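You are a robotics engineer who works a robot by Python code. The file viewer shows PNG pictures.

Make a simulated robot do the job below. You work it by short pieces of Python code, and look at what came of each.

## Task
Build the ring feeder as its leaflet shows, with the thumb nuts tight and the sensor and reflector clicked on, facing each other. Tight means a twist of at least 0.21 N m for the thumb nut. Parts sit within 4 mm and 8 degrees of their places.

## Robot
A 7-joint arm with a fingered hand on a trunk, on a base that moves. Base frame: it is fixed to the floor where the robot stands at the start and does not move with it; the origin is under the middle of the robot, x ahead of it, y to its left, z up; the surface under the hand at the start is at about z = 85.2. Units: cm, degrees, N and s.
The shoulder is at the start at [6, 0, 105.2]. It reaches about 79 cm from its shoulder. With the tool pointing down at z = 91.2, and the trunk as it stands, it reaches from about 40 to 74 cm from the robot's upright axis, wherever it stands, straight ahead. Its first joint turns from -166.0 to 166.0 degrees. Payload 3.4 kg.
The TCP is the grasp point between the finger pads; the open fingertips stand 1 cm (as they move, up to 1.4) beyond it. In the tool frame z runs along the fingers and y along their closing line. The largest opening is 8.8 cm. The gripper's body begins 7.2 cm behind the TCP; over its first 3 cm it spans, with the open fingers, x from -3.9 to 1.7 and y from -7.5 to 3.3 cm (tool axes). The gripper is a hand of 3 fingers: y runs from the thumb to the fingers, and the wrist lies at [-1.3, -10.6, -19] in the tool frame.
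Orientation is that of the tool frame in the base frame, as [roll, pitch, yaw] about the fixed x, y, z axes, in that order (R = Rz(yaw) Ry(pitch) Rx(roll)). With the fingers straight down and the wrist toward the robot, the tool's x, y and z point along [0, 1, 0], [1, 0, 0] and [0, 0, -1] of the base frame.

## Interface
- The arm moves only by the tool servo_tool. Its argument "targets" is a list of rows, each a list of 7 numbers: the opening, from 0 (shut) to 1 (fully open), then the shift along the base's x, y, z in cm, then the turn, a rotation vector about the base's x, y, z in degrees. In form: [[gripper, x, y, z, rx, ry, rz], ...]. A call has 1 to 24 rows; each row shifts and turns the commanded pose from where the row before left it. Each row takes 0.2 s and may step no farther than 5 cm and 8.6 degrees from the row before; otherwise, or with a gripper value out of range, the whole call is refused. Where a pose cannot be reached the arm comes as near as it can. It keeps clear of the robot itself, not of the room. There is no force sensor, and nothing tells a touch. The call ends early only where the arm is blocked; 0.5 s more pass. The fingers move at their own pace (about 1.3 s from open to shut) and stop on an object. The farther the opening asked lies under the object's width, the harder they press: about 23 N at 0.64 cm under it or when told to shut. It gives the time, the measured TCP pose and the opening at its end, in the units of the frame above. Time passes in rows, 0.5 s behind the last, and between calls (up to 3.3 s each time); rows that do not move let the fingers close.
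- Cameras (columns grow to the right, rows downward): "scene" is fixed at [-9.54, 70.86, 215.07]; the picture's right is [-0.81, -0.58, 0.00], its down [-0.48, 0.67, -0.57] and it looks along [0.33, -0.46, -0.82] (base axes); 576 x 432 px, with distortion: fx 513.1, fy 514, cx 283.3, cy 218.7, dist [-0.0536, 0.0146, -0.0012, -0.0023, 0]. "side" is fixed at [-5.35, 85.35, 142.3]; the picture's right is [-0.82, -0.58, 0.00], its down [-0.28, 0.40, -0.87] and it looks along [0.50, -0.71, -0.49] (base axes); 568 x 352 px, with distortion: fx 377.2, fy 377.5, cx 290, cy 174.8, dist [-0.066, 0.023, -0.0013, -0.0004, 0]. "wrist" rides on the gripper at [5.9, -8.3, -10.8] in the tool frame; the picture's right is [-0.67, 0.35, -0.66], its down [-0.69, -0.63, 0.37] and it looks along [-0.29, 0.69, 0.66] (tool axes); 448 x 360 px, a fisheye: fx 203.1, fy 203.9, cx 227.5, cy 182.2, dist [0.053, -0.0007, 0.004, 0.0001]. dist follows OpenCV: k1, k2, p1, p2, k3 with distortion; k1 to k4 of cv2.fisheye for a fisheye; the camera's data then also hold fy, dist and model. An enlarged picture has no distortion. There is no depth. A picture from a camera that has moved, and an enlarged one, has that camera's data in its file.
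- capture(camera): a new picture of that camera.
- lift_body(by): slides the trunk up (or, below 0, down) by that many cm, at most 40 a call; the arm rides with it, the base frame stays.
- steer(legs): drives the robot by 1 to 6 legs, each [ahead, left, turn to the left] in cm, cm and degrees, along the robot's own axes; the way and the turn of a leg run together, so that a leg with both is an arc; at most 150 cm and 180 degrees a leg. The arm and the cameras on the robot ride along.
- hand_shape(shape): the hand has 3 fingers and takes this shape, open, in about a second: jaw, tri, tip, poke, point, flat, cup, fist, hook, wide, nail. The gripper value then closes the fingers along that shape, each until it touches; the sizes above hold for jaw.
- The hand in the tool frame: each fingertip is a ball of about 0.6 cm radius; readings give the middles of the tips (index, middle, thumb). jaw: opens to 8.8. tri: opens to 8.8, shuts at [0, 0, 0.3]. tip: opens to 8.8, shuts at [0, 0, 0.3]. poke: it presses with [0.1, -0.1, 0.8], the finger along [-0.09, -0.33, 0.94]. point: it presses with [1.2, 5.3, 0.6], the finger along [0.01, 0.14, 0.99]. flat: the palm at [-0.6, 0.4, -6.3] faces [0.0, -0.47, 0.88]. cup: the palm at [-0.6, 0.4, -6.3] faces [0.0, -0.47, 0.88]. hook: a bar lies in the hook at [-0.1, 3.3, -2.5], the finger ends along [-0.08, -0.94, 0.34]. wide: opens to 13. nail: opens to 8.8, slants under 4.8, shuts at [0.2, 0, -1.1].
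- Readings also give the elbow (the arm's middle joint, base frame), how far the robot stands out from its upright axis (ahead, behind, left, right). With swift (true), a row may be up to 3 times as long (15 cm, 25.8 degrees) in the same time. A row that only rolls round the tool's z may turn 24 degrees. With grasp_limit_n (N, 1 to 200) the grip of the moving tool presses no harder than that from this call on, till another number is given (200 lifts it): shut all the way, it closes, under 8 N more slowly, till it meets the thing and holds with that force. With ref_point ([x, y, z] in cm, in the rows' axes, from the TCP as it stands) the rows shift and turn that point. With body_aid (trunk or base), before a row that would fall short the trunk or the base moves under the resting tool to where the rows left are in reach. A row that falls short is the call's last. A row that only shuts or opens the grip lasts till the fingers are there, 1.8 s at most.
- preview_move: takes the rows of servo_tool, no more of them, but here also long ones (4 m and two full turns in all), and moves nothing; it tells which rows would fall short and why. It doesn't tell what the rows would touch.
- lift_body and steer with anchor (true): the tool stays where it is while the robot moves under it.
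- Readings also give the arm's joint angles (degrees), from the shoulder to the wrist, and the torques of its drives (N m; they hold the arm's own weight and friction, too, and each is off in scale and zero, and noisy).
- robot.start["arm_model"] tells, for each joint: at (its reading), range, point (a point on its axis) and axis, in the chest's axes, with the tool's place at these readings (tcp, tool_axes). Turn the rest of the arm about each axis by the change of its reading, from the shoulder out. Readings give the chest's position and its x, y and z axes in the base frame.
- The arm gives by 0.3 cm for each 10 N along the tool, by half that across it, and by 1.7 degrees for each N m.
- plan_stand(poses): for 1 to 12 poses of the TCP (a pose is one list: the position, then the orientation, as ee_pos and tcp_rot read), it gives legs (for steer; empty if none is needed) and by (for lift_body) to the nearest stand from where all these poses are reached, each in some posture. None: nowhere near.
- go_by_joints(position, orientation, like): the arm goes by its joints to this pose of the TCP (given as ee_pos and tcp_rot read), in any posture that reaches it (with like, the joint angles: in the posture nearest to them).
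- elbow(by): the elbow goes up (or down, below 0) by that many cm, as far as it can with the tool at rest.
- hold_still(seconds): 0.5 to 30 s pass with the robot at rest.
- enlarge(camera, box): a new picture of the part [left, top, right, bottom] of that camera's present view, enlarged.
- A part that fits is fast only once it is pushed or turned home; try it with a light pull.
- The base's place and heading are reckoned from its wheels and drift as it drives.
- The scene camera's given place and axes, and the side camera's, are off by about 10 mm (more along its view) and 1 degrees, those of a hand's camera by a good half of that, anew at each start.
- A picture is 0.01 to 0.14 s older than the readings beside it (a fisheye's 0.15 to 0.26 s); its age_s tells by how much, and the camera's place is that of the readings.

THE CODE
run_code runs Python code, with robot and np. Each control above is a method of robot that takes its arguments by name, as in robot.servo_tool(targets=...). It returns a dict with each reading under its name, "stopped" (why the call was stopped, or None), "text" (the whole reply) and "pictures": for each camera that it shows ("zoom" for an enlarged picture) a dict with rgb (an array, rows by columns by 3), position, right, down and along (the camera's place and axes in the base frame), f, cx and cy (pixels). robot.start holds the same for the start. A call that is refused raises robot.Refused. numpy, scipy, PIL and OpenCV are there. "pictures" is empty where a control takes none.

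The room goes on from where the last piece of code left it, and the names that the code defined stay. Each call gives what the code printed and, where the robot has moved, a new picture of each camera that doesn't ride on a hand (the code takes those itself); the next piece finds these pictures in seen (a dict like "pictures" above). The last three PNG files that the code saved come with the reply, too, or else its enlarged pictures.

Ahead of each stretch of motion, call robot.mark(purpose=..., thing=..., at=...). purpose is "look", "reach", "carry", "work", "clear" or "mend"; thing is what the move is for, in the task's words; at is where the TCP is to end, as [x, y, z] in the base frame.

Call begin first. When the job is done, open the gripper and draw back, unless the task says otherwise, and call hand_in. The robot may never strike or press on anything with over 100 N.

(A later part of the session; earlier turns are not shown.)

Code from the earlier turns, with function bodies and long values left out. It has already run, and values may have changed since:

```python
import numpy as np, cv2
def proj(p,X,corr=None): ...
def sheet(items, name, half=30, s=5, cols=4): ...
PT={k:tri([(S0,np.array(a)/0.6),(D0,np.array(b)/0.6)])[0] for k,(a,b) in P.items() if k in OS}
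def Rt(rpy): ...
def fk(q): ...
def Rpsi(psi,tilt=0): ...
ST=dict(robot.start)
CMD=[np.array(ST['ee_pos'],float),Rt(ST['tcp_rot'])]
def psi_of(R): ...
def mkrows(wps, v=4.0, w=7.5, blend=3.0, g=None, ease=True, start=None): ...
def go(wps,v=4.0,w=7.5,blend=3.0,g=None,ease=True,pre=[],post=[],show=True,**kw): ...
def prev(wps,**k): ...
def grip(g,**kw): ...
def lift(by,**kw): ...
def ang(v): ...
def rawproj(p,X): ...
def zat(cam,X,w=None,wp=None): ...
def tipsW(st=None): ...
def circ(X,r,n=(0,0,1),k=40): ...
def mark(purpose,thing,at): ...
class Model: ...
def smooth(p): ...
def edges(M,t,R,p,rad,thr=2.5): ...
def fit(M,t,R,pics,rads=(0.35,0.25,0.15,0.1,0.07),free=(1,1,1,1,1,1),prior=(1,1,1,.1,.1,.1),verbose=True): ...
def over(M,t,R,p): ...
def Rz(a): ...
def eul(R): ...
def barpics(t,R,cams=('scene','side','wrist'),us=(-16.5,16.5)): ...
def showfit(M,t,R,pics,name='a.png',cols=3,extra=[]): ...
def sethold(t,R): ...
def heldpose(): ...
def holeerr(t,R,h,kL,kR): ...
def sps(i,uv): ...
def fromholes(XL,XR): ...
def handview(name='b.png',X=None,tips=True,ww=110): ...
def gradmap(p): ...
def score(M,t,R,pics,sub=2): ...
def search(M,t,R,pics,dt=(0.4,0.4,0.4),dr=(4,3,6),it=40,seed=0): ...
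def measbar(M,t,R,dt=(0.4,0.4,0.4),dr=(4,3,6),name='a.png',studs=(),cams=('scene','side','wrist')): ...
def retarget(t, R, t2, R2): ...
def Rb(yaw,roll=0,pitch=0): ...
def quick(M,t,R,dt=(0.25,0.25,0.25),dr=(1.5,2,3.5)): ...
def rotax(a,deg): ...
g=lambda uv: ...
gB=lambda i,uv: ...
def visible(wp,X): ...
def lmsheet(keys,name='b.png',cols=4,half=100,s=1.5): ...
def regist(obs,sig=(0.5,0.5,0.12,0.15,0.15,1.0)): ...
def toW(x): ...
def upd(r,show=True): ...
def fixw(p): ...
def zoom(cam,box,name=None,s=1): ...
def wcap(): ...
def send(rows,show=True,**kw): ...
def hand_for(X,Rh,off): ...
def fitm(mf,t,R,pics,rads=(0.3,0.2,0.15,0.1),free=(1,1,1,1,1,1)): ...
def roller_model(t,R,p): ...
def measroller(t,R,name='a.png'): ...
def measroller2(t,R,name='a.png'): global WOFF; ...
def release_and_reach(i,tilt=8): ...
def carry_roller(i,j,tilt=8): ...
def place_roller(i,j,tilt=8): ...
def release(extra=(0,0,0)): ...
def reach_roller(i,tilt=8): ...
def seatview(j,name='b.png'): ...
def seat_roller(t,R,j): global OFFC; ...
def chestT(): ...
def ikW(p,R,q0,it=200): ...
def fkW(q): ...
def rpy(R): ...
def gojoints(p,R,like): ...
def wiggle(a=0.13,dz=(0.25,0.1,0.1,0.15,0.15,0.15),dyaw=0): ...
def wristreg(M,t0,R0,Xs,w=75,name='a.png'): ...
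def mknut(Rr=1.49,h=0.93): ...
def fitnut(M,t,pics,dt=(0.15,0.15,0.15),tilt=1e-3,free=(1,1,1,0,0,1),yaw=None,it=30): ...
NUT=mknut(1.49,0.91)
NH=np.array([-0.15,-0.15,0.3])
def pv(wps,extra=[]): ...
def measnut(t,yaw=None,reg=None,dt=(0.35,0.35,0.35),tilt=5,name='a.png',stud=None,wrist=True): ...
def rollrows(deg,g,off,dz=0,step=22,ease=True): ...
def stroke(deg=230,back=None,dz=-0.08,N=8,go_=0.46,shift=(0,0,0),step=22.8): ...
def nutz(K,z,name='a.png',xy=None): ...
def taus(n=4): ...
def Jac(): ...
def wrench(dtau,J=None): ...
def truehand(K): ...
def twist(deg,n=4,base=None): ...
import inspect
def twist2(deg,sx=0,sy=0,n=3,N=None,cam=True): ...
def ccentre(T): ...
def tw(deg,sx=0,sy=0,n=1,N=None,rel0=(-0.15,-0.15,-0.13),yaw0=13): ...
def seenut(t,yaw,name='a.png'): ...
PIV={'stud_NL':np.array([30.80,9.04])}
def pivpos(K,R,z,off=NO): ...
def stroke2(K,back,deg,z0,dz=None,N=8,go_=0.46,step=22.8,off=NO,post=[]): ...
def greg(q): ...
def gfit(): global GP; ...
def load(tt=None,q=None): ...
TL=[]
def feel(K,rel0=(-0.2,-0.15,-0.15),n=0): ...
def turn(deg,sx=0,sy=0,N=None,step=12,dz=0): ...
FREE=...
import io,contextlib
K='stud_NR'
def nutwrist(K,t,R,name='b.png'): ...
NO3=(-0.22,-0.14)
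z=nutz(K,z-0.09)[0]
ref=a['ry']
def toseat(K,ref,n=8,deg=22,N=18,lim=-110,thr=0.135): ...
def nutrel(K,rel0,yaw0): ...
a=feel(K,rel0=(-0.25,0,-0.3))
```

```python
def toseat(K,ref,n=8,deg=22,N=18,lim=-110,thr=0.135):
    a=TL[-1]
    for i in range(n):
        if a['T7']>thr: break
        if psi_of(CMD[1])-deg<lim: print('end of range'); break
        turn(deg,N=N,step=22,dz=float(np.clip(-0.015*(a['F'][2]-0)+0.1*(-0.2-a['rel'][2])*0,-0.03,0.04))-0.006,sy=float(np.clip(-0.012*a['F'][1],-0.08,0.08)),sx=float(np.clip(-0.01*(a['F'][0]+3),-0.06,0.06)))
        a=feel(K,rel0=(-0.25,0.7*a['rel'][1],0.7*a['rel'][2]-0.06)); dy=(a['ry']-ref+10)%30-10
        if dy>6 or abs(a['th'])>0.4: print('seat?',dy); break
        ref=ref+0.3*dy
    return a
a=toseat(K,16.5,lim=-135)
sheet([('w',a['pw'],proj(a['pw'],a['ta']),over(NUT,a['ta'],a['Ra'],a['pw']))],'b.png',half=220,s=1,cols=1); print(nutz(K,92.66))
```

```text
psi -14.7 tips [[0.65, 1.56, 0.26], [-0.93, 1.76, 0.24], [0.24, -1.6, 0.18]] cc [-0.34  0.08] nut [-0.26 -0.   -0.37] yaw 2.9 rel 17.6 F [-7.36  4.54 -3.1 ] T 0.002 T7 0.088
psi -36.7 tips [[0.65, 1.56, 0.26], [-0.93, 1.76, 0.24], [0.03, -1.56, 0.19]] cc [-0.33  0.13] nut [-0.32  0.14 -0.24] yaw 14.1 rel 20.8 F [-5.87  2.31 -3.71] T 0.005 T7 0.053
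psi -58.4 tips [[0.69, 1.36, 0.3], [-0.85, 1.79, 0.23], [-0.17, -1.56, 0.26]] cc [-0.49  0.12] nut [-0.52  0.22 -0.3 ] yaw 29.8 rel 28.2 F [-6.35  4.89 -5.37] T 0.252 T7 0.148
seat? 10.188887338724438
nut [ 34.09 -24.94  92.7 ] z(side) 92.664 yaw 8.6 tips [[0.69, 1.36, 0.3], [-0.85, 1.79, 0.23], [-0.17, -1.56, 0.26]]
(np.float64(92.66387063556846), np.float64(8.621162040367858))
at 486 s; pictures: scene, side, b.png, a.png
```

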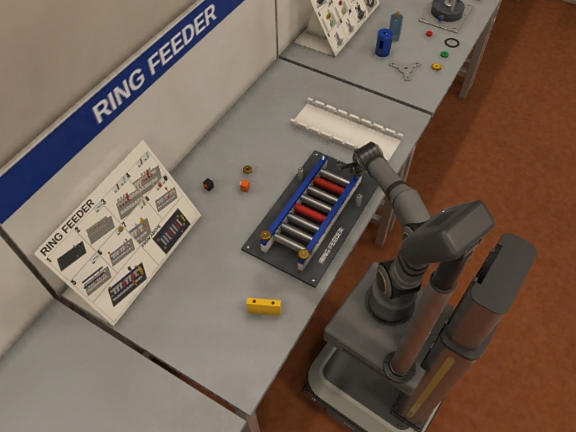

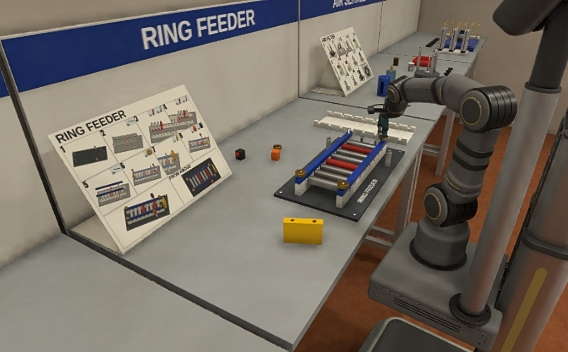

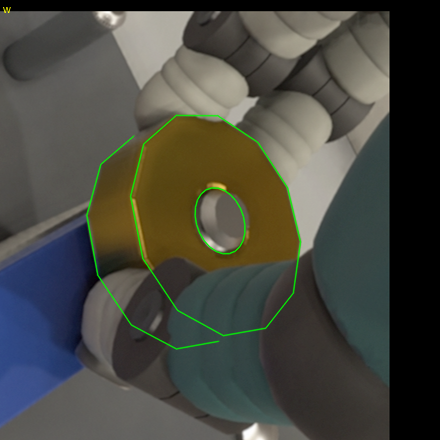

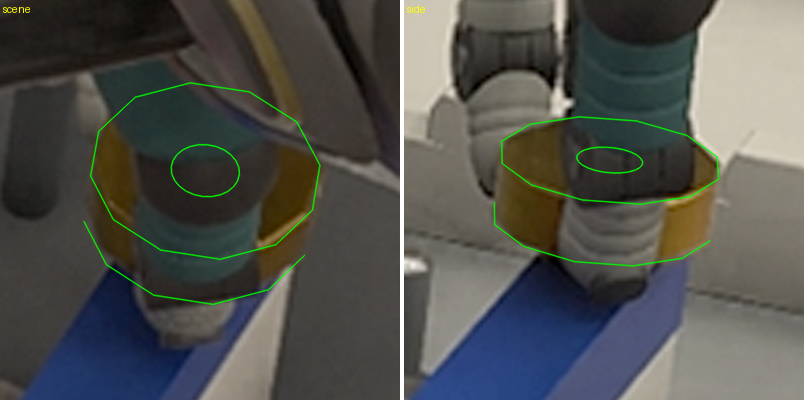

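```python
mark('work','thumb nut',CMD[0])
send([[0.46,0,0,0,0,0,0]]*2,show=False); T2=taus(1)[1:].mean(0); FREE.append((ST['joint angles'],list(T2)))
print(load(T2), wrench(load(T2))[0])
with contextlib.redirect_stdout(io.StringIO()): gfit()
dt_=a['tt']-T2; w,s=wrench(dt_); Rh=Rt(ST['tcp_rot']); F=Rh.T@w[:3]; print(F,'T7',(dt_[6]-0.03*F[0]-0.01*F[1]+0.008*F[2])/0.797-(-0.5*F[1]-0.15*F[0])/100)
a=feel(K,rel0=(-0.3,0.1,-0.2))
sheet([('w',a['pw'],proj(a['pw'],a['ta']),over(NUT,a['ta'],a['Ra'],a['pw']))],'b.png',half=220,s=1,cols=1)
```

```text
[-0.1  -0.26 -0.06 -0.05 -0.01  0.06  0.02] [-0.45  0.49  0.5  -0.04 -0.01 -0.04]
[-6.24  5.52 -4.82] T7 0.12292511093644402
psi -58.6 tips [[0.45, 2.64, 0.31], [-1.0, 2.65, 0.35], [-0.02, -2.69, 0.18]] cc [-0.29  0.02] nut [-0.07  0.04 -0.16] yaw 0.4 rel 29.0 F [-0.1  -0.56 -0.38] T 0.039 T7 0.031
at 488 s; pictures: scene, side, b.png
```

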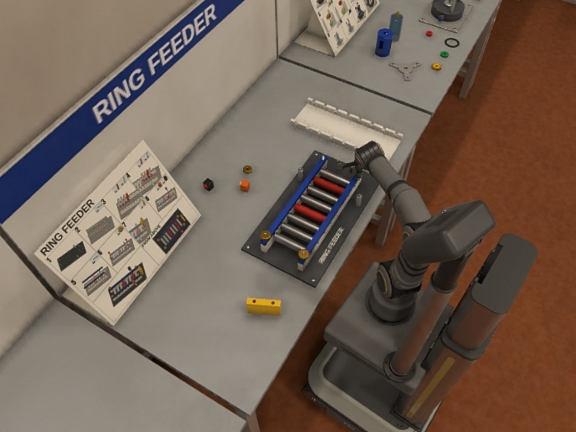

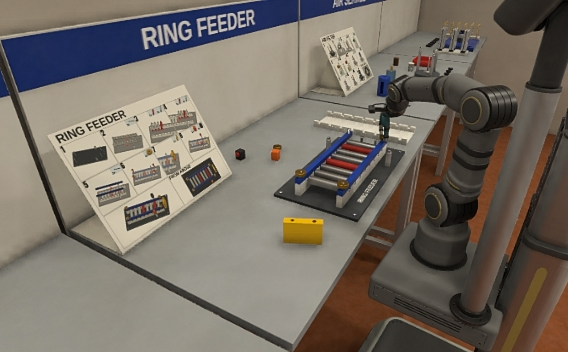

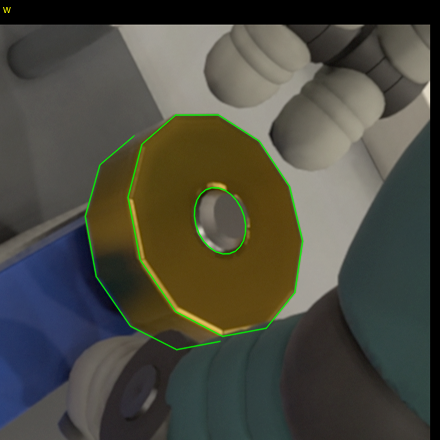

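```python
Xm=NUT.X; r=np.hypot(Xm[:,0],Xm[:,1]); m=(r>1.2)&(Xm[:,2]>-0.1)
ang=np.degrees(np.arctan2(Xm[m,1],Xm[m,0]))%30
o=np.argsort(ang); print(np.c_[ang[o],r[m][o]][::6])
print([l for l in dir(NUT) if not l.startswith('_')])
try: print([np.round(x,2) for x in NUT.lines[:2]])
except Exception as e: print(e)
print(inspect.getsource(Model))
```

```text
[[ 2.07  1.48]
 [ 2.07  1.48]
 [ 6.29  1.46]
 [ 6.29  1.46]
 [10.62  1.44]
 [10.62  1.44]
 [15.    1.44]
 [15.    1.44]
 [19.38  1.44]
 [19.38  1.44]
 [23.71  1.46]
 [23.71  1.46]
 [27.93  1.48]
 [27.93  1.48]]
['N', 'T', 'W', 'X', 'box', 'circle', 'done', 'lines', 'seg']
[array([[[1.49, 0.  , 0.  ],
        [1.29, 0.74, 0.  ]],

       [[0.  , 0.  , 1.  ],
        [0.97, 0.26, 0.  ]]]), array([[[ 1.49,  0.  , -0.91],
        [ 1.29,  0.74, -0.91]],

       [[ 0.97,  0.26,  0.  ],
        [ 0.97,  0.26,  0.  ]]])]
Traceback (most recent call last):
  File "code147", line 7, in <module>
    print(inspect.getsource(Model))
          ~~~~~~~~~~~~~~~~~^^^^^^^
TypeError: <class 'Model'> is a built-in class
at 488 s; pictures: none, as the robot has not moved
```

```python
NO2=(-0.2,-0.15)
rows=rollrows(24,0.46,(-0.07,0.04),dz=-0.03,step=13,ease=False)
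d=Rpsi(-35)@np.array([0.06,0.17,0])
for x in rows: x[1]+=d[0]/len(rows); x[2]+=d[1]/len(rows)
mark('work','thumb nut',CMD[0]+np.array(rows)[:,1:4].sum(0))
send(rows+[[0,0,0,0,0,0,0]],grasp_limit_n=200,show=False)
a=feel(K,rel0=(-0.2,-0.15,-0.2))
def tighten(K,first=14,n=6,deg=7,goal=0.32,lim=-170):
    a=TL[-1]; d=first
    for i in range(n):
        if psi_of(CMD[1])-d<lim: print('end of range'); break
        turn(d,step=7,sy=float(np.clip(-0.01*a['F'][1],-0.05,0.05)),sx=float(np.clip(-0.008*(a['F'][0]+6),-0.08,0.04)),dz=float(np.clip(0.01*a['F'][2],-0.04,0.03)))
        a=feel(K,rel0=(-0.25,-0.15,-0.2),n=1); d=deg
        if a['T7']>goal or abs(a['th'])>0.35 or (25.5<a['ry'] or a['ry']<2): break
    return a
a=tighten(K)
sheet([('w',a['pw'],proj(a['pw'],a['ta']),over(NUT,a['ta'],a['Ra'],a['pw']))],'b.png',half=220,s=1,cols=1)
```

```text
psi -35.0 tips [[0.46, 1.38, 0.31], [-0.88, 1.29, 0.35], [-0.11, -2.02, 0.16]] cc [-0.1  -0.27] nut [ 0.02 -0.27 -0.29] yaw 1.0 rel 6.0 F [ 0.42 -1.37 -0.25] T -0.030 T7 -0.015
psi -48.5 tips [[0.64, 1.34, 0.27], [-0.88, 1.29, 0.35], [-0.22, -2.01, 0.21]] cc [-0.07 -0.26] nut [ 0.03 -0.29 -0.26] yaw 27.7 rel 16.2 F [-2.19  1.5   0.16] T 0.104 T7 0.159
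psi -55.3 tips [[0.41, 1.4, 0.27], [-0.93, 1.28, 0.19], [-0.11, -2.0, 0.19]] cc [-0.12 -0.26] nut [-0.02 -0.07 -0.23] yaw 16.5 rel 11.8 F [-1.31  0.81 -0.56] T 0.145 T7 0.210
psi -62.4 tips [[0.41, 1.4, 0.27], [-0.93, 1.28, 0.19], [-0.11, -2.13, 0.14]] cc [-0.11 -0.33] nut [ 0.05 -0.18 -0.42] yaw 10.1 rel 12.5 F [-2.13  1.56 -0.67] T 0.329 T7 0.320
at 495 s; pictures: scene, side, b.png
```

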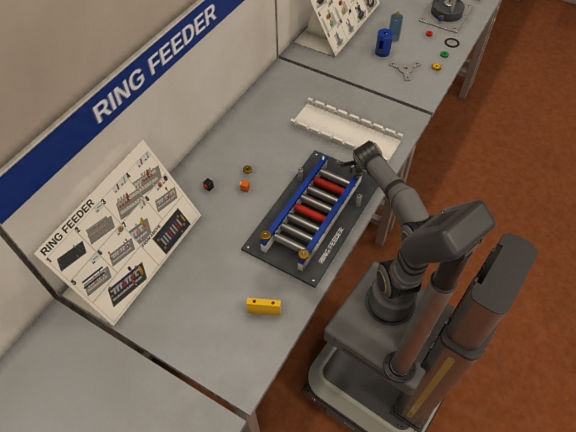

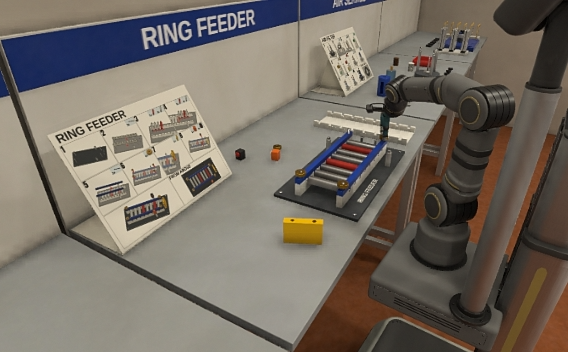

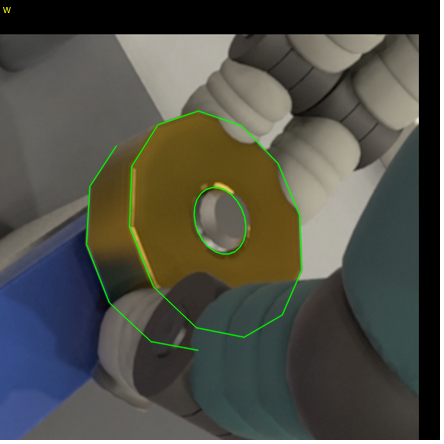

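```python
turn(6,step=7); a=feel(K,rel0=(-0.05,-0.2,-0.25),n=3); J=Jac(); Rh=Rt(ST['tcp_rot'])
mark('clear','thumb nut',CMD[0])
send([[0.48,0,0,0,0,0,0]]*2,show=False,grasp_limit_n=8); T2=taus(2)[1:].mean(0); FREE.append((ST['joint angles'],list(T2)))
dt_=a['tt']-T2; w,s=wrench(dt_,J); F=Rh.T@w[:3]; print(dt_,F,Rh.T@w[3:],'T7',(dt_[6]-0.03*F[0]-0.01*F[1]+0.008*F[2])/0.797-(-0.05*F[1]+0.25*F[0])/100)
with contextlib.redirect_stdout(io.StringIO()): gfit()
a=feel(K,rel0=(-0.05,-0.2,-0.25))
t1,R1=measnut(np.array([66.35,-9.8,86.46]),tilt=1e-3,wrist=False,name='a.png')
```

```text
psi -68.9 tips [[0.42, 1.24, 0.17], [-1.01, 1.2, 0.3], [0.39, -1.75, 0.19]] cc [-0.25 -0.25] nut [-0.37 -0.05 -0.14] yaw 9.2 rel 18.1 F [-8.79  1.05 -1.59] T 0.172 T7 0.143
[ 3.33 -0.55 -3.16  0.42 -1.31  1.24 -0.13] [-8.7   1.56 -1.52] [-0.   -0.07  0.17] T7 0.14785816335963264
psi -69.0 tips [[0.55, 2.72, 0.27], [-0.9, 2.73, 0.24], [0.14, -2.91, 0.22]] cc [-0.19 -0.06] nut [ 0.24 -0.19 -0.16] yaw 9.8 rel 18.8 F [ 0.01 -0.39 -0.17] T -0.003 T7 -0.009
fit  scene:142/0.019 side:103/0.009
nut top [66.35 -9.82 86.44] axis lean [-1.25  0.46] yaw -14.5
at 500 s; pictures: scene, side, a.png
```

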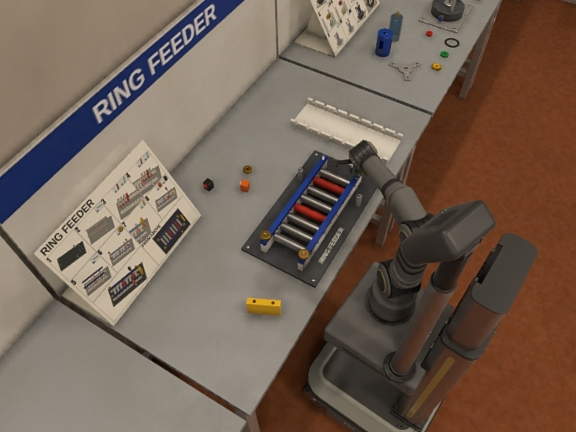

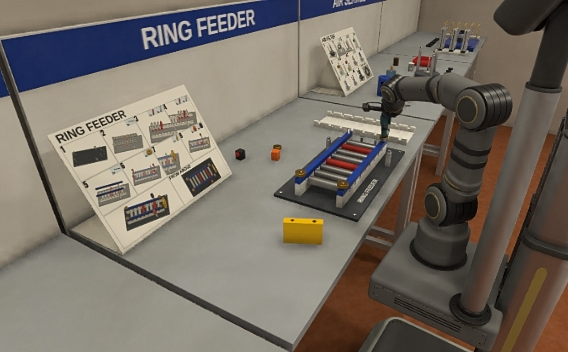

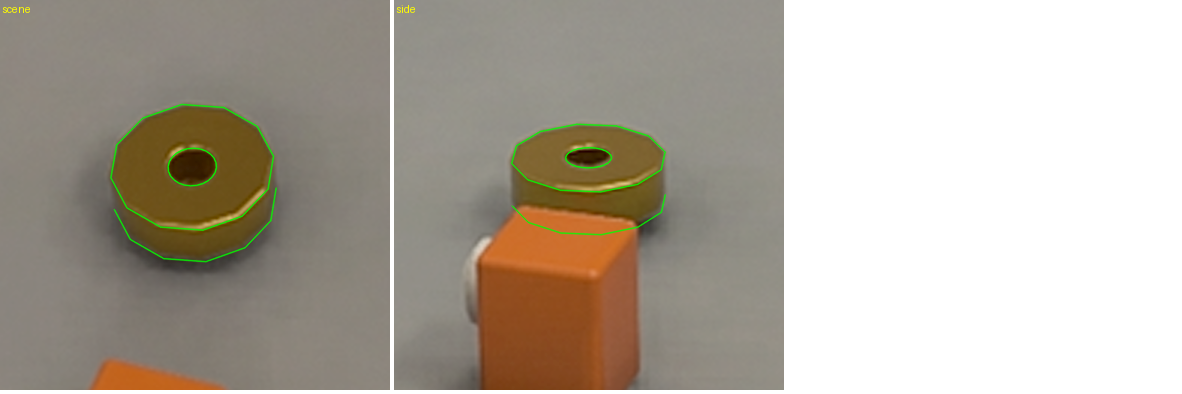

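```python
Rh=Rpsi(-3); X=hand_for(t1-[0,0,0.45],Rh,NH)-[0.2,0.2,0]; print(X)
up=CMD[0]+[0,0,3.8]
W=[(up,Rpsi(-62),0.48,2.0),(X+[-6,-2.5,10],Rpsi(-12)),(X+[0,0,2.7],Rh,0.48,2.2)]
tx=pv(W+[(X,Rh),(X+[-3,0,9],Rpsi(0)),(PT['stud_FR']+[0,0,3],Rpsi(30))]); assert tx.startswith('every')
mark('reach','thumb nut',X+[0,0,2.7])
go(W,w=8.2,post=[[0.48,0,0,0,0,0,0]])
print(nutz('stud_NR',92.66,name='c.png'))
e=seenut(t1,13)
```

```text
[66.31 -9.88 86.29]
every row is in reach
t 504.1 pos [66.42, -9.95, 88.61] psi -3.0 err [ 0.11 -0.07 -0.38] [-0.29  0.12 -0.  ] w 4.24 stop None
   q [20.9, 40.0, 18.4, 58.5, -10.5, 46.2, -2.6] tau [0.65, -13.23, 1.43, -4.93, 0.06, -0.58, 0.03]
nut [ 34.15 -25.1   92.63] z(side) 92.667 yaw 12.4 tips [[0.55, 2.72, 0.27], [-0.9, 2.73, 0.24], [-0.04, -2.95, 0.2]]
(np.float64(92.66725283215646), np.float64(12.400181094023704))
fit  wrist:142/0.004
apparent [66.79 -9.73 86.51] [-0.   -0.   12.36] true hand [ 65.98 -10.03  88.53] CMD [66.31 -9.88 88.99] true-CMD [-0.33 -0.16 -0.45]
at 504 s; pictures: scene, side, c.png, a.png
```

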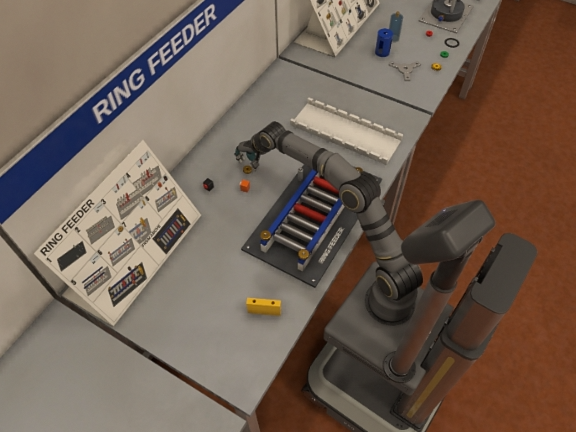

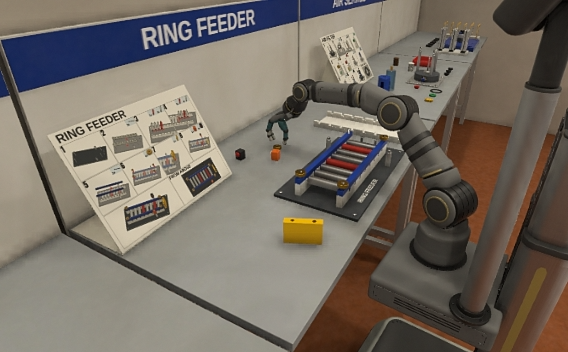

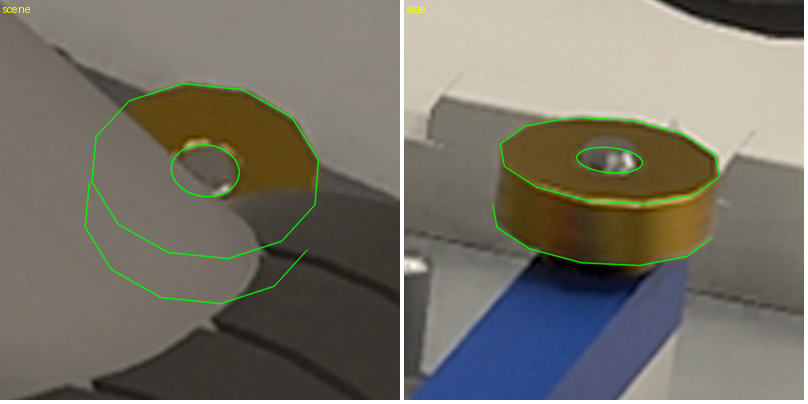

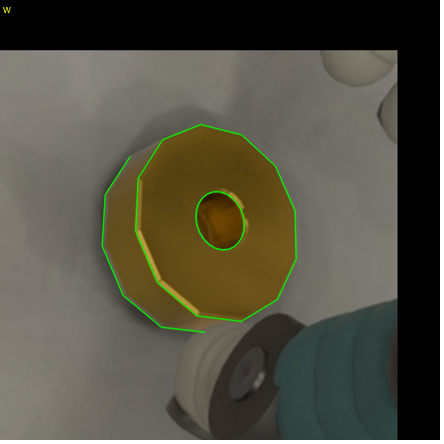

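```python
FREE.append((ST['joint angles'],ST['joint torques']))
e=np.array([-0.33,-0.16,-0.4])
Rh=CMD[1].copy(); X=hand_for(t1-[0,0,0.45],Rh,NH)-e; print(X)
mark('reach','thumb nut',X)
go([(X+[0,0,1.2],Rh),(X,Rh)],v=1.2,blend=0.6,post=[[0.48,0,0,0,0,0,0],[0,0,0,0,0,0,0]],grasp_limit_n=8)
print(ST['fingertips'],ccentre(ST['fingertips']))
K='stud_FR'; R2=Rpsi(35); H=hand_for(PT[K]+[0,0,0.8+1.39-0.45],R2,(-0.35,-0.1,0.3))+[0.15,-0.3,0.2]
assert 1.8<ST['width']<2.9
W=[(X+[0,0,4],Rh,0,2.0),(X+[-4.5,-3,10.5],Rpsi(6)),(H+[2.5,1.8,2.3],Rpsi(33)),(H,R2,0,1.5)]
tx=pv(W); assert tx.startswith('every')
mark('carry','thumb nut',H)
go(W,v=4.2,post=[[0]*7]*2)
print(ST['fingertips'],ccentre(ST['fingertips']))
t0=np.array(ST['ee_pos'])+Rt(ST['tcp_rot'])@[-0.3,-0.1,-0.15]+[-0.3,0.1,0.1]
t,R=measnut(t0,stud=K,wrist=False,dt=(0.5,0.5,0.4))
tw_,Rw_,d=nutwrist(K,t,R)
```

```text
[66.84 -9.52 86.69]
t 506.9 pos [66.96, -9.52, 86.45] psi -3.0 err [ 0.12 -0.   -0.24] [-0.3   0.02  0.  ] w 2.36 stop None
   q [20.2, 41.3, 17.8, 60.5, -11.0, 42.8, -1.9] tau [0.18, -12.79, 1.24, -5.21, -0.01, -0.44, 0.07]
[[0.59, 1.67, 0.28], [-0.95, 1.53, 0.3], [-0.01, -1.86, 0.25]] (array([-0.03, -0.04]), np.float64(1.819657972576475))
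every row is in reach
t 509.8 pos [46.39, -23.96, 94.71] psi 35.1 err [-0.06 -0.11 -0.44] [ 0.14 -0.02  0.1 ] w 2.36 stop None
   q [68.8, 24.1, 35.9, 74.7, 22.0, 74.0, -75.8] tau [0.03, -9.75, 1.56, -4.99, 0.33, -0.07, 0.1]
[[0.48, 1.58, 0.37], [-0.99, 1.57, 0.35], [-0.01, -1.86, 0.25]] (array([-0.24, -0.07]), np.float64(1.8034198582657937))
fit  scene:120/0.014 side:100/0.012
nut top [ 46.09 -24.12  94.82] axis lean [-0.47 -0.76] yaw 16.8
stud - nut bottom [ 0.31  0.21 -0.59]
fit  wrist:108/0.011 wrist:85/0.009
fit  wrist:98/0.008
wrist only: nut [ 46.31 -24.06  94.79] lean [-0.43 -0.51] stud-bottom [ 0.1   0.15 -0.55] d [-0.41  0.17  0.08] in tool [-0.41  0.12  0.01]
at 510 s; pictures: scene, side, a.png, b.png
```

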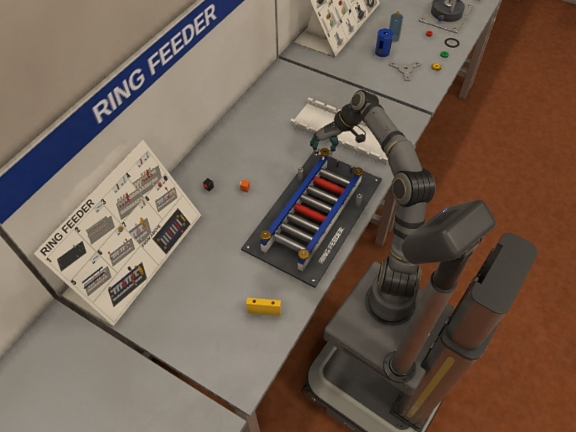

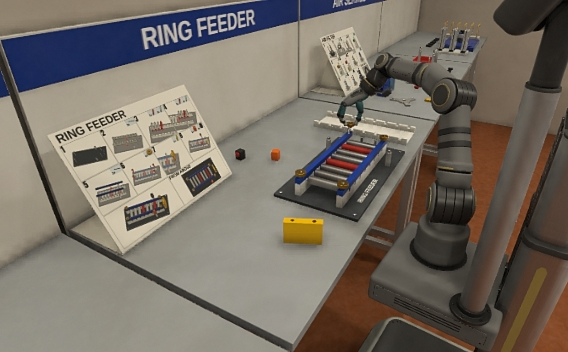

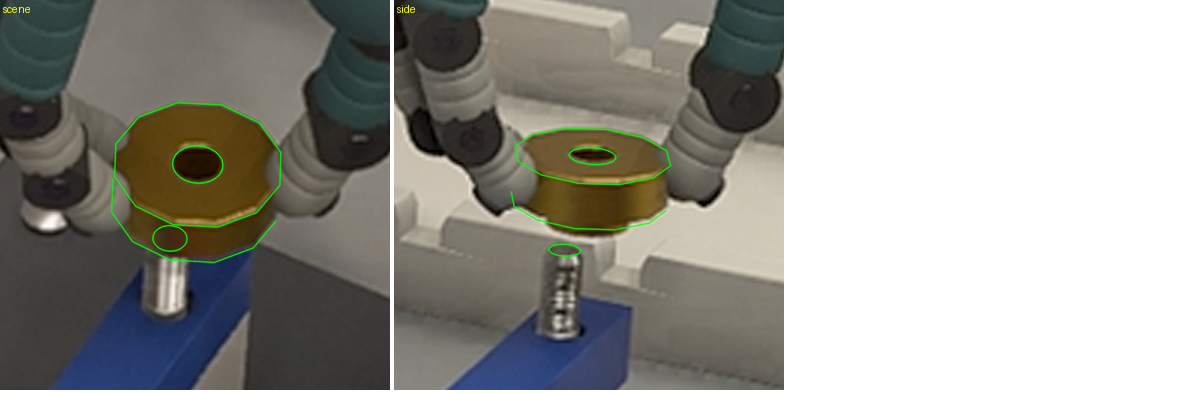

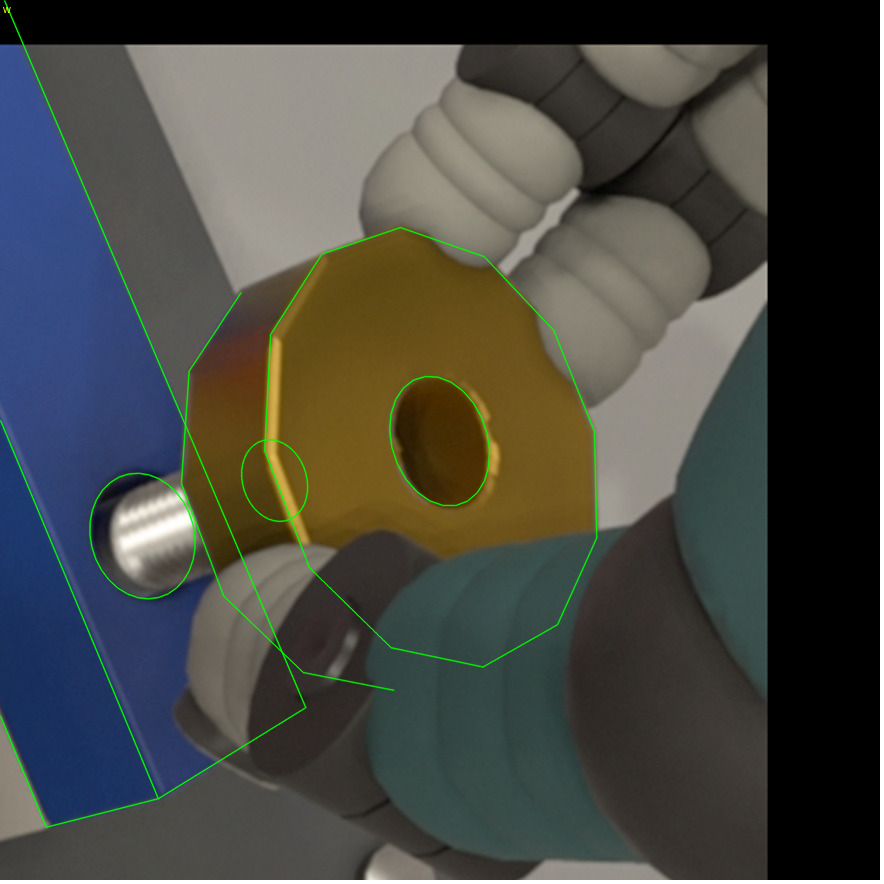

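```python
d=np.array([0.28,0.19,0])
X=CMD[0]+d+[0,0,-1.8]
mark('carry','thumb nut',X)
go([(CMD[0]+d+[0,0,-0.25],CMD[1]),(X,CMD[1])],v=0.5,blend=0.1,post=[[0]*7])
print(ST['fingertips'],CMD[0])
tf,Rf=measnut(np.array([PT[K][0],PT[K][1],93.2]),yaw=15,stud=K,wrist=False); a=feel(K,rel0=(-0.3,-0.05,-0.15)); print(CMD[0]+CMD[1]@a['rel'])
sheet([('w',a['pw'],proj(a['pw'],a['ta']),over(NUT,a['ta'],a['Ra'],a['pw']))],'b.png',half=220,s=1,cols=1)
```

```text
t 511.3 pos [46.88, -23.67, 93.11] psi 35.1 err [ 0.15 -0.01 -0.24] [ 0.11 -0.16  0.1 ] w 2.35 stop None
   q [68.6, 24.5, 35.8, 77.3, 22.1, 71.2, -76.9] tau [0.54, -9.54, 1.53, -4.28, 0.31, 0.23, 0.08]
[[0.48, 1.58, 0.37], [-0.99, 1.57, 0.35], [-0.08, -1.9, 0.28]] [ 46.73 -23.66  93.35]
fit  scene:121/0.014 side:115/0.013
nut top [ 46.46 -24.01  93.1 ] axis lean [-1.22  0.89] yaw 15.5
stud - nut bottom [-0.08  0.13  1.13]
psi 35.1 tips [[0.48, 1.58, 0.37], [-0.99, 1.57, 0.35], [-0.08, -1.9, 0.28]] cc [-0.24 -0.09] nut [-0.33 -0.3  -0.02] yaw 18.0 rel 12.9 F [ 2.28 -1.46  0.34] T 0.083 T7 -0.051
[ 46.67 -24.11  93.37]
at 511 s; pictures: scene, side, a.png, b.png
```

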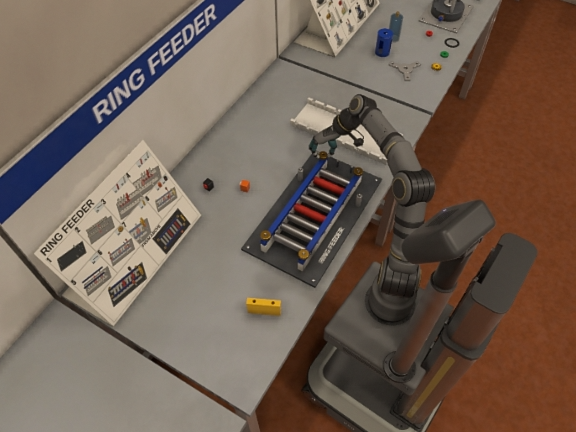

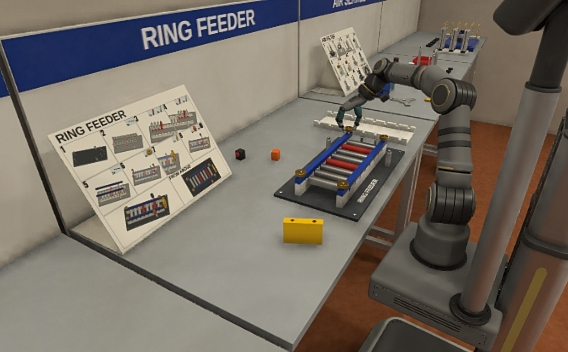

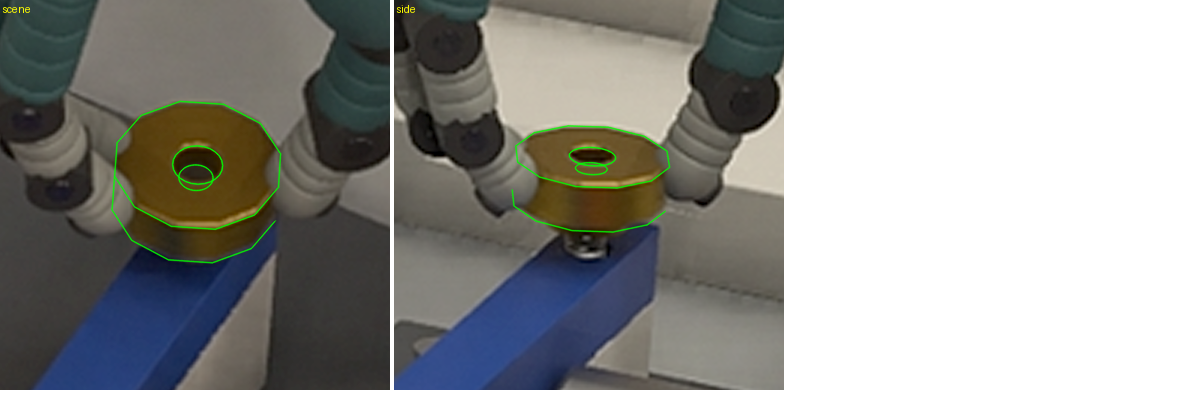

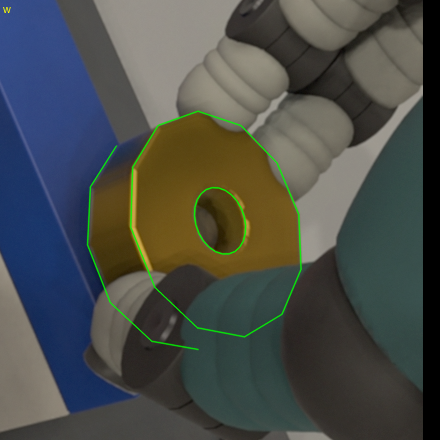

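```python
rows=[[0,-0.02,0,-0.1,0,0,0]]+rollrows(-175,0,(-0.26,-0.13),dz=-0.08,step=20)
tx=robot.preview_move(targets=[[float(v) for v in x] for x in rows])['text']; print(tx); assert tx.startswith('every row')
mark('work','thumb nut',CMD[0]+np.array(rows)[:,1:4].sum(0))
send(rows+[[0]*7])
a=feel(K,rel0=(-0.3,-0.1,-0.1)); print(nutz(K,93.08)); print(CMD[0],CMD[0]+CMD[1]@a['rel'])
sheet([('w',a['pw'],proj(a['pw'],a['ta']),over(NUT,a['ta'],a['Ra'],a['pw']))],'b.png',half=220,s=1,cols=1)
```

```text
every row is in reach
fingertips at the last pose, as now bent (base frame): [[45.8, -25.5, 92.5], [44.9, -24.4, 92.5], [48.1, -22.8, 92.6]]
t 514.2 pos [47.0, -24.28, 92.95] psi -139.8 err [ 0.18 -0.05 -0.22] [0.15 0.13 0.2 ] w 2.39 stop None
   q [27.1, 39.8, 18.8, 51.0, -43.0, 112.1, 120.8] tau [0.43, -10.44, 0.35, -3.51, -0.24, 0.81, 0.0]
psi -139.8 tips [[0.48, 1.58, 0.37], [-0.85, 1.51, 0.33], [0.13, -1.93, 0.18]] cc [-0.1  -0.13] nut [-0.23  0.13  0.18] yaw 20.6 rel 10.4 F [-2.51  1.74  3.15] T 0.062 T7 0.029
nut [ 46.45 -23.94  93.1 ] z(side) 93.124 yaw 20.0 tips [[0.48, 1.58, 0.37], [-0.85, 1.51, 0.33], [0.13, -1.93, 0.18]]
(np.float64(93.12385722315489), np.float64(19.969550173433056))
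[ 46.82 -24.23  93.17] [ 46.57 -24.14  92.99]
at 514 s; pictures: scene, side, a.png, b.png
```

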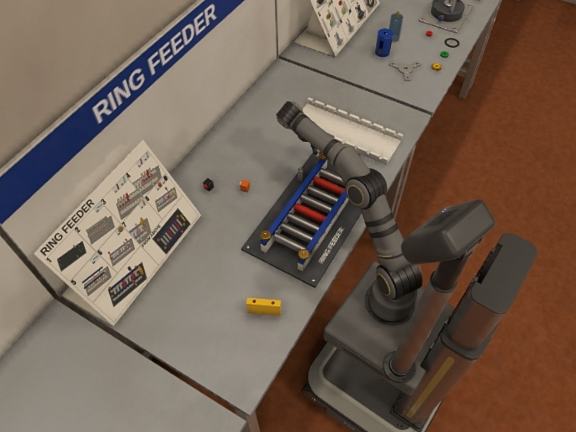

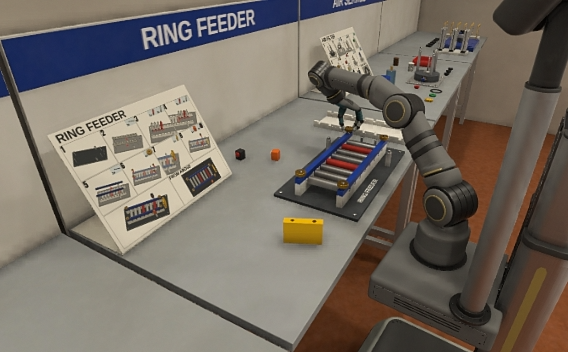

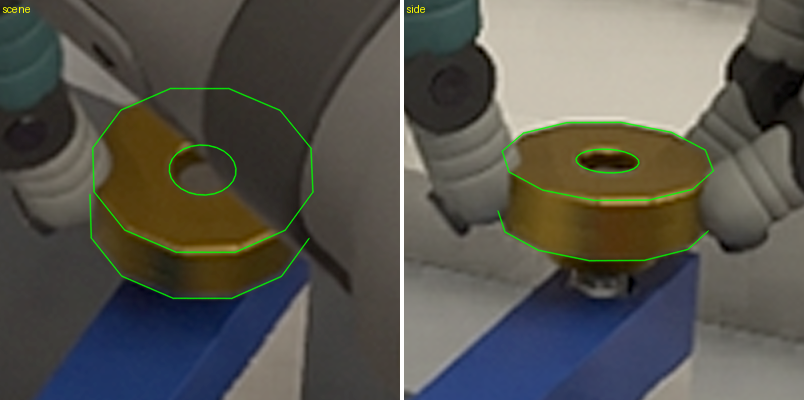

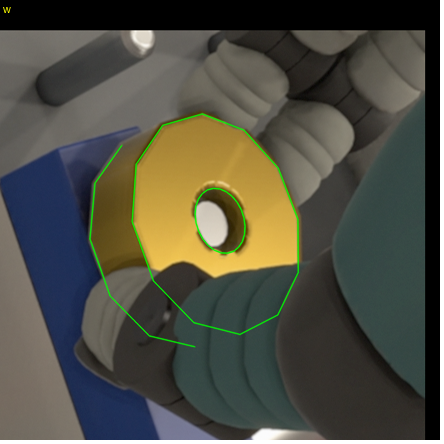

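```python
PIV[K]=np.array([46.76,-24.0]); NO3=(-0.2,-0.14)
mark('work','thumb nut',pivpos(K,Rpsi(-140),92.85))
z=93.12
for i in range(3):
    stroke2(K,215,215,z-0.0,off=NO3); z=nutz(K,z-0.075,name='a.png' if i==2 else None)[0]; a=feel(K)
    assert abs(a['th'])<0.4
```

```text
t 522.0 pos [46.96, -24.27, 92.8] psi -139.8 err [ 0.18 -0.03 -0.25] [-0.   0.   0.2] w 2.15 stop None
   q [28.1, 39.9, 20.5, 51.7, -43.8, 111.9, 121.7] tau [0.22, -11.94, 0.18, -4.49, -0.66, 0.19, 0.09]
nut [ 46.44 -23.95  93.02] z(side) 93.044 yaw 22.4 tips [[0.59, 1.52, 0.33], [-0.87, 1.66, 0.31], [-0.11, -2.0, 0.31]]
psi -139.8 tips [[0.59, 1.52, 0.33], [-0.87, 1.66, 0.31], [-0.11, -2.0, 0.31]] cc [-0.31 -0.13] nut [-0.04 -0.01 -0.14] yaw 26.4 rel 16.2 F [0.28 0.74 0.44] T -0.009 T7 0.022
t 529.8 pos [46.91, -24.29, 92.71] psi -140.2 err [ 0.13 -0.05 -0.26] [-0.29 -0.12 -0.2 ] w 1.86 stop None
   q [27.8, 39.9, 19.8, 51.5, -43.5, 111.9, 121.9] tau [0.49, -11.89, -0.02, -3.76, -0.44, 1.37, 0.02]
nut [ 46.46 -23.95  92.94] z(side) 92.973 yaw 18.9 tips [[0.41, 1.38, 0.27], [-0.9, 1.54, 0.39], [-0.09, -1.91, 0.32]]
psi -140.2 tips [[0.41, 1.38, 0.27], [-0.9, 1.54, 0.39], [-0.09, -1.91, 0.32]] cc [-0.44 -0.17] nut [-0.2   0.14  0.06] yaw 29.7 rel 19.9 F [-4.51  2.93  0.58] T 0.069 T7 0.088
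t 537.8 pos [46.91, -24.3, 92.42] psi -140.0 err [ 0.13 -0.06 -0.48] [-0.15 -0.13  0.  ] w 2.18 stop None
   q [28.4, 39.9, 20.9, 52.1, -43.9, 111.6, 122.3] tau [-0.42, -12.07, 0.81, -3.91, -0.05, 1.23, -0.03]
nut [ 46.45 -23.95  92.87] z(side) 92.897 yaw 24.3 tips [[0.52, 1.39, 0.25], [-0.87, 1.64, 0.37], [0.12, -1.88, 0.16]]
psi -140.0 tips [[0.52, 1.39, 0.25], [-0.87, 1.64, 0.37], [0.12, -1.88, 0.16]] cc [-0.47 -0.15] nut [-0.21 -0.09 -0.26] yaw 28.3 rel 18.3 F [-4.88  0.87  0.11] T 0.074 T7 0.067
at 538 s; pictures: scene, side, a.png
```

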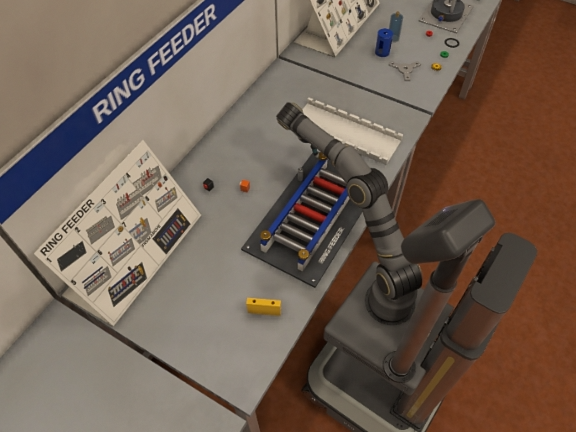

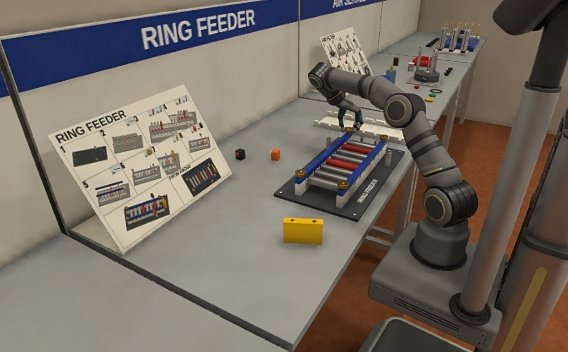

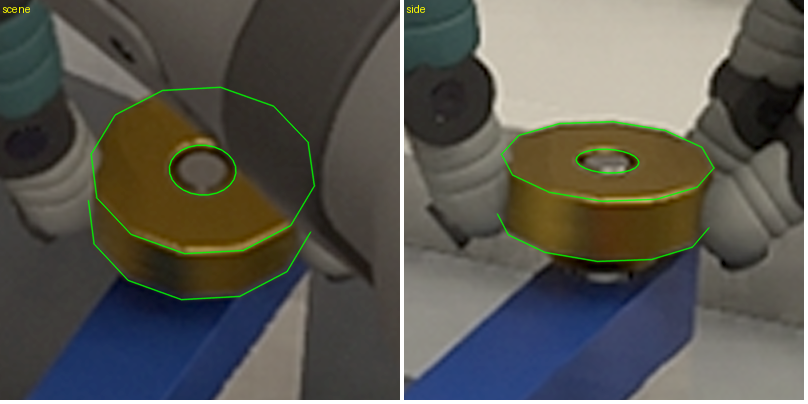

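```python
mark('work','thumb nut',pivpos(K,Rpsi(-140),92.7))
for i,dg in enumerate((215,215,170)):
    stroke2(K,dg,dg,z+0.03,off=NO3); z=nutz(K,z-0.07,name='a.png' if i==2 else None)[0]; a=feel(K)
    assert abs(a['th'])<0.4
```

```text
t 546.0 pos [47.06, -24.32, 92.33] psi -139.8 err [ 0.28 -0.08 -0.52] [-0.09 -0.21  0.2 ] w 2.45 stop None
   q [28.5, 39.7, 21.2, 52.4, -44.0, 111.5, 122.3] tau [1.24, -12.07, -0.07, -4.95, -0.83, 0.35, 0.1]
nut [ 46.45 -23.95  92.81] z(side) 92.831 yaw 22.3 tips [[0.47, 1.6, 0.3], [-0.96, 1.67, 0.25], [-0.08, -2.0, 0.22]]
psi -139.8 tips [[0.47, 1.6, 0.3], [-0.96, 1.67, 0.25], [-0.08, -2.0, 0.22]] cc [-0.33 -0.12] nut [-0.25  0.1  -0.24] yaw 23.5 rel 13.3 F [ 1.02  2.17 -0.53] T 0.082 T7 -0.014
t 553.8 pos [46.97, -24.26, 92.42] psi -139.6 err [ 0.19 -0.02 -0.37] [-0.09 -0.21  0.4 ] w 2.33 stop None
   q [28.8, 39.8, 21.7, 52.4, -44.4, 111.4, 122.2] tau [0.02, -11.81, 0.68, -4.49, -0.5, 0.73, -0.01]
nut [ 46.45 -23.97  92.72] z(side) 92.751 yaw 19.2 tips [[0.46, 1.46, 0.28], [-0.96, 1.67, 0.31], [-0.01, -2.01, 0.22]]
psi -139.6 tips [[0.46, 1.46, 0.28], [-0.96, 1.67, 0.31], [-0.01, -2.01, 0.22]] cc [-0.51 -0.18] nut [-0.3   0.21  0.04] yaw 3.3 rel 22.9 F [-1.64  0.69 -0.25] T 0.020 T7 -0.038
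t 561.4 pos [46.95, -24.37, 92.25] psi -139.8 err [ 0.17 -0.13 -0.47] [-0.28  0.02  0.2 ] w 1.99 stop None
   q [29.0, 40.1, 22.2, 52.5, -44.8, 111.6, 122.6] tau [-0.78, -12.13, 1.29, -5.17, -0.44, 0.02, 0.07]
nut [ 46.45 -23.94  92.68] z(side) 92.703 yaw 24.2 tips [[0.55, 1.44, 0.39], [-0.98, 1.53, 0.3], [0.0, -2.0, 0.3]]
psi -139.8 tips [[0.55, 1.44, 0.39], [-0.98, 1.53, 0.3], [0.0, -2.0, 0.3]] cc [-0.31 -0.19] nut [-0.3   0.01 -0.15] yaw 27.3 rel 17.1 F [ 0.99 -2.17 -1.09] T 0.058 T7 -0.015
at 561 s; pictures: scene, side, a.png
```

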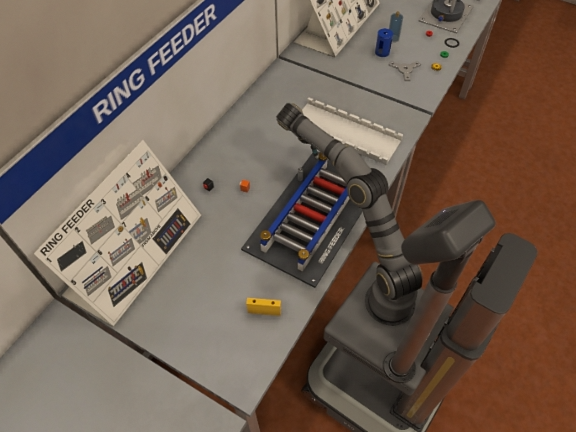

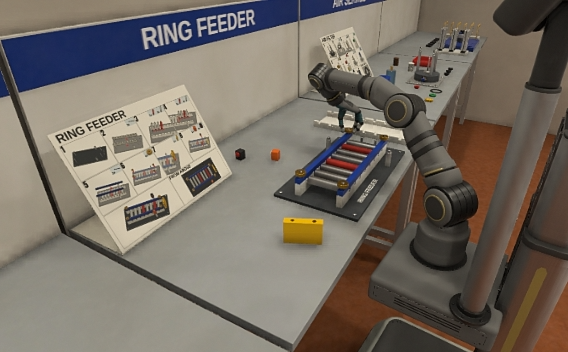

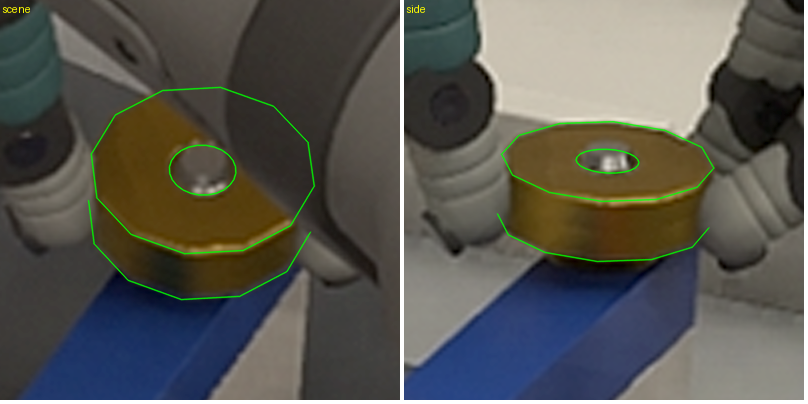

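```python
mark('work','thumb nut',pivpos(K,Rpsi(-60),92.7)); NO2=(-0.15,-0.18)
stroke2(K,215,50,92.76,N=20,off=(-0.1,-0.18),step=22.8); a=feel(K); ref=a['ry']
def toseat(K,ref,n=8,deg=20,N=20,lim=-110,thr=0.12):
    a=TL[-1]
    for i in range(n):
        if a['T7']>thr: break
        if psi_of(CMD[1])-deg<lim: print('end of range'); break
        turn(deg,N=N,step=22,dz=float(np.clip(0.012*a['F'][2],-0.05,0.04))-0.006,sy=float(np.clip(-0.012*a['F'][1],-0.08,0.08)),sx=float(np.clip(-0.01*(a['F'][0]+2.5),-0.06,0.06)))
        a=feel(K,rel0=(-0.2,-0.1,-0.2)); dy=(a['ry']-ref+10)%30-10
        if dy>5 or abs(a['th'])>0.3: print('seat?',dy); break
        ref=ref+0.3*dy
    return a
a=toseat(K,ref,lim=-115)
sheet([('w',a['pw'],proj(a['pw'],a['ta']),over(NUT,a['ta'],a['Ra'],a['pw']))],'b.png',half=220,s=1,cols=1); print(nutz(K,92.66))
```

```text
t 568.3 pos [47.02, -23.76, 92.24] psi 25.1 err [ 0.14  0.07 -0.5 ] [-0.36  0.05  0.1 ] w 2.04 stop None
   q [76.3, 22.3, 44.6, 84.1, 18.6, 61.9, -67.6] tau [1.04, -8.53, 1.51, -5.48, 0.21, -0.8, 0.04]
psi 25.1 tips [[0.55, 1.28, 0.35], [-0.82, 1.43, 0.33], [-0.06, -2.07, 0.17]] cc [-0.32 -0.29] nut [-0.29 -0.17 -0.62] yaw 12.6 rel 17.5 F [-1.82  0.08 -0.07] T 0.175 T7 0.045
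psi 4.9 tips [[0.57, 1.2, 0.28], [-0.82, 1.43, 0.33], [0.15, -1.97, 0.21]] cc [-0.39 -0.29] nut [-0.33 -0.27 -0.48] yaw 23.0 rel 18.1 F [-1.54  0.31 -0.43] T 0.097 T7 -0.033
psi -14.7 tips [[0.44, 1.35, 0.28], [-0.82, 1.43, 0.33], [0.15, -1.97, 0.21]] cc [-0.29 -0.26] nut [-0.14 -0.05 -0.31] yaw 2.6 rel 17.3 F [-1.98 -0.4  -1.16] T 0.046 T7 -0.020
psi -34.6 tips [[0.44, 1.35, 0.28], [-0.82, 1.43, 0.33], [-0.01, -1.89, 0.24]] cc [-0.29 -0.2 ] nut [-0.09 -0.13 -0.32] yaw 15.7 rel 20.3 F [-3.72 -1.56  0.52] T 0.218 T7 0.068
psi -54.7 tips [[0.5, 1.21, 0.23], [-0.82, 1.43, 0.33], [-0.01, -1.89, 0.24]] cc [-0.42 -0.23] nut [-0.26 -0.09 -0.43] yaw 26.6 rel 21.3 F [-4.16  0.15 -1.44] T 0.061 T7 0.132
nut [ 46.45 -23.93  92.66] z(side) 92.679 yaw 28.6 tips [[0.5, 1.21, 0.23], [-0.82, 1.43, 0.33], [-0.01, -1.89, 0.24]]
(np.float64(92.67920207410558), np.float64(28.60962528652699))
at 572 s; pictures: scene, side, b.png, a.png
```

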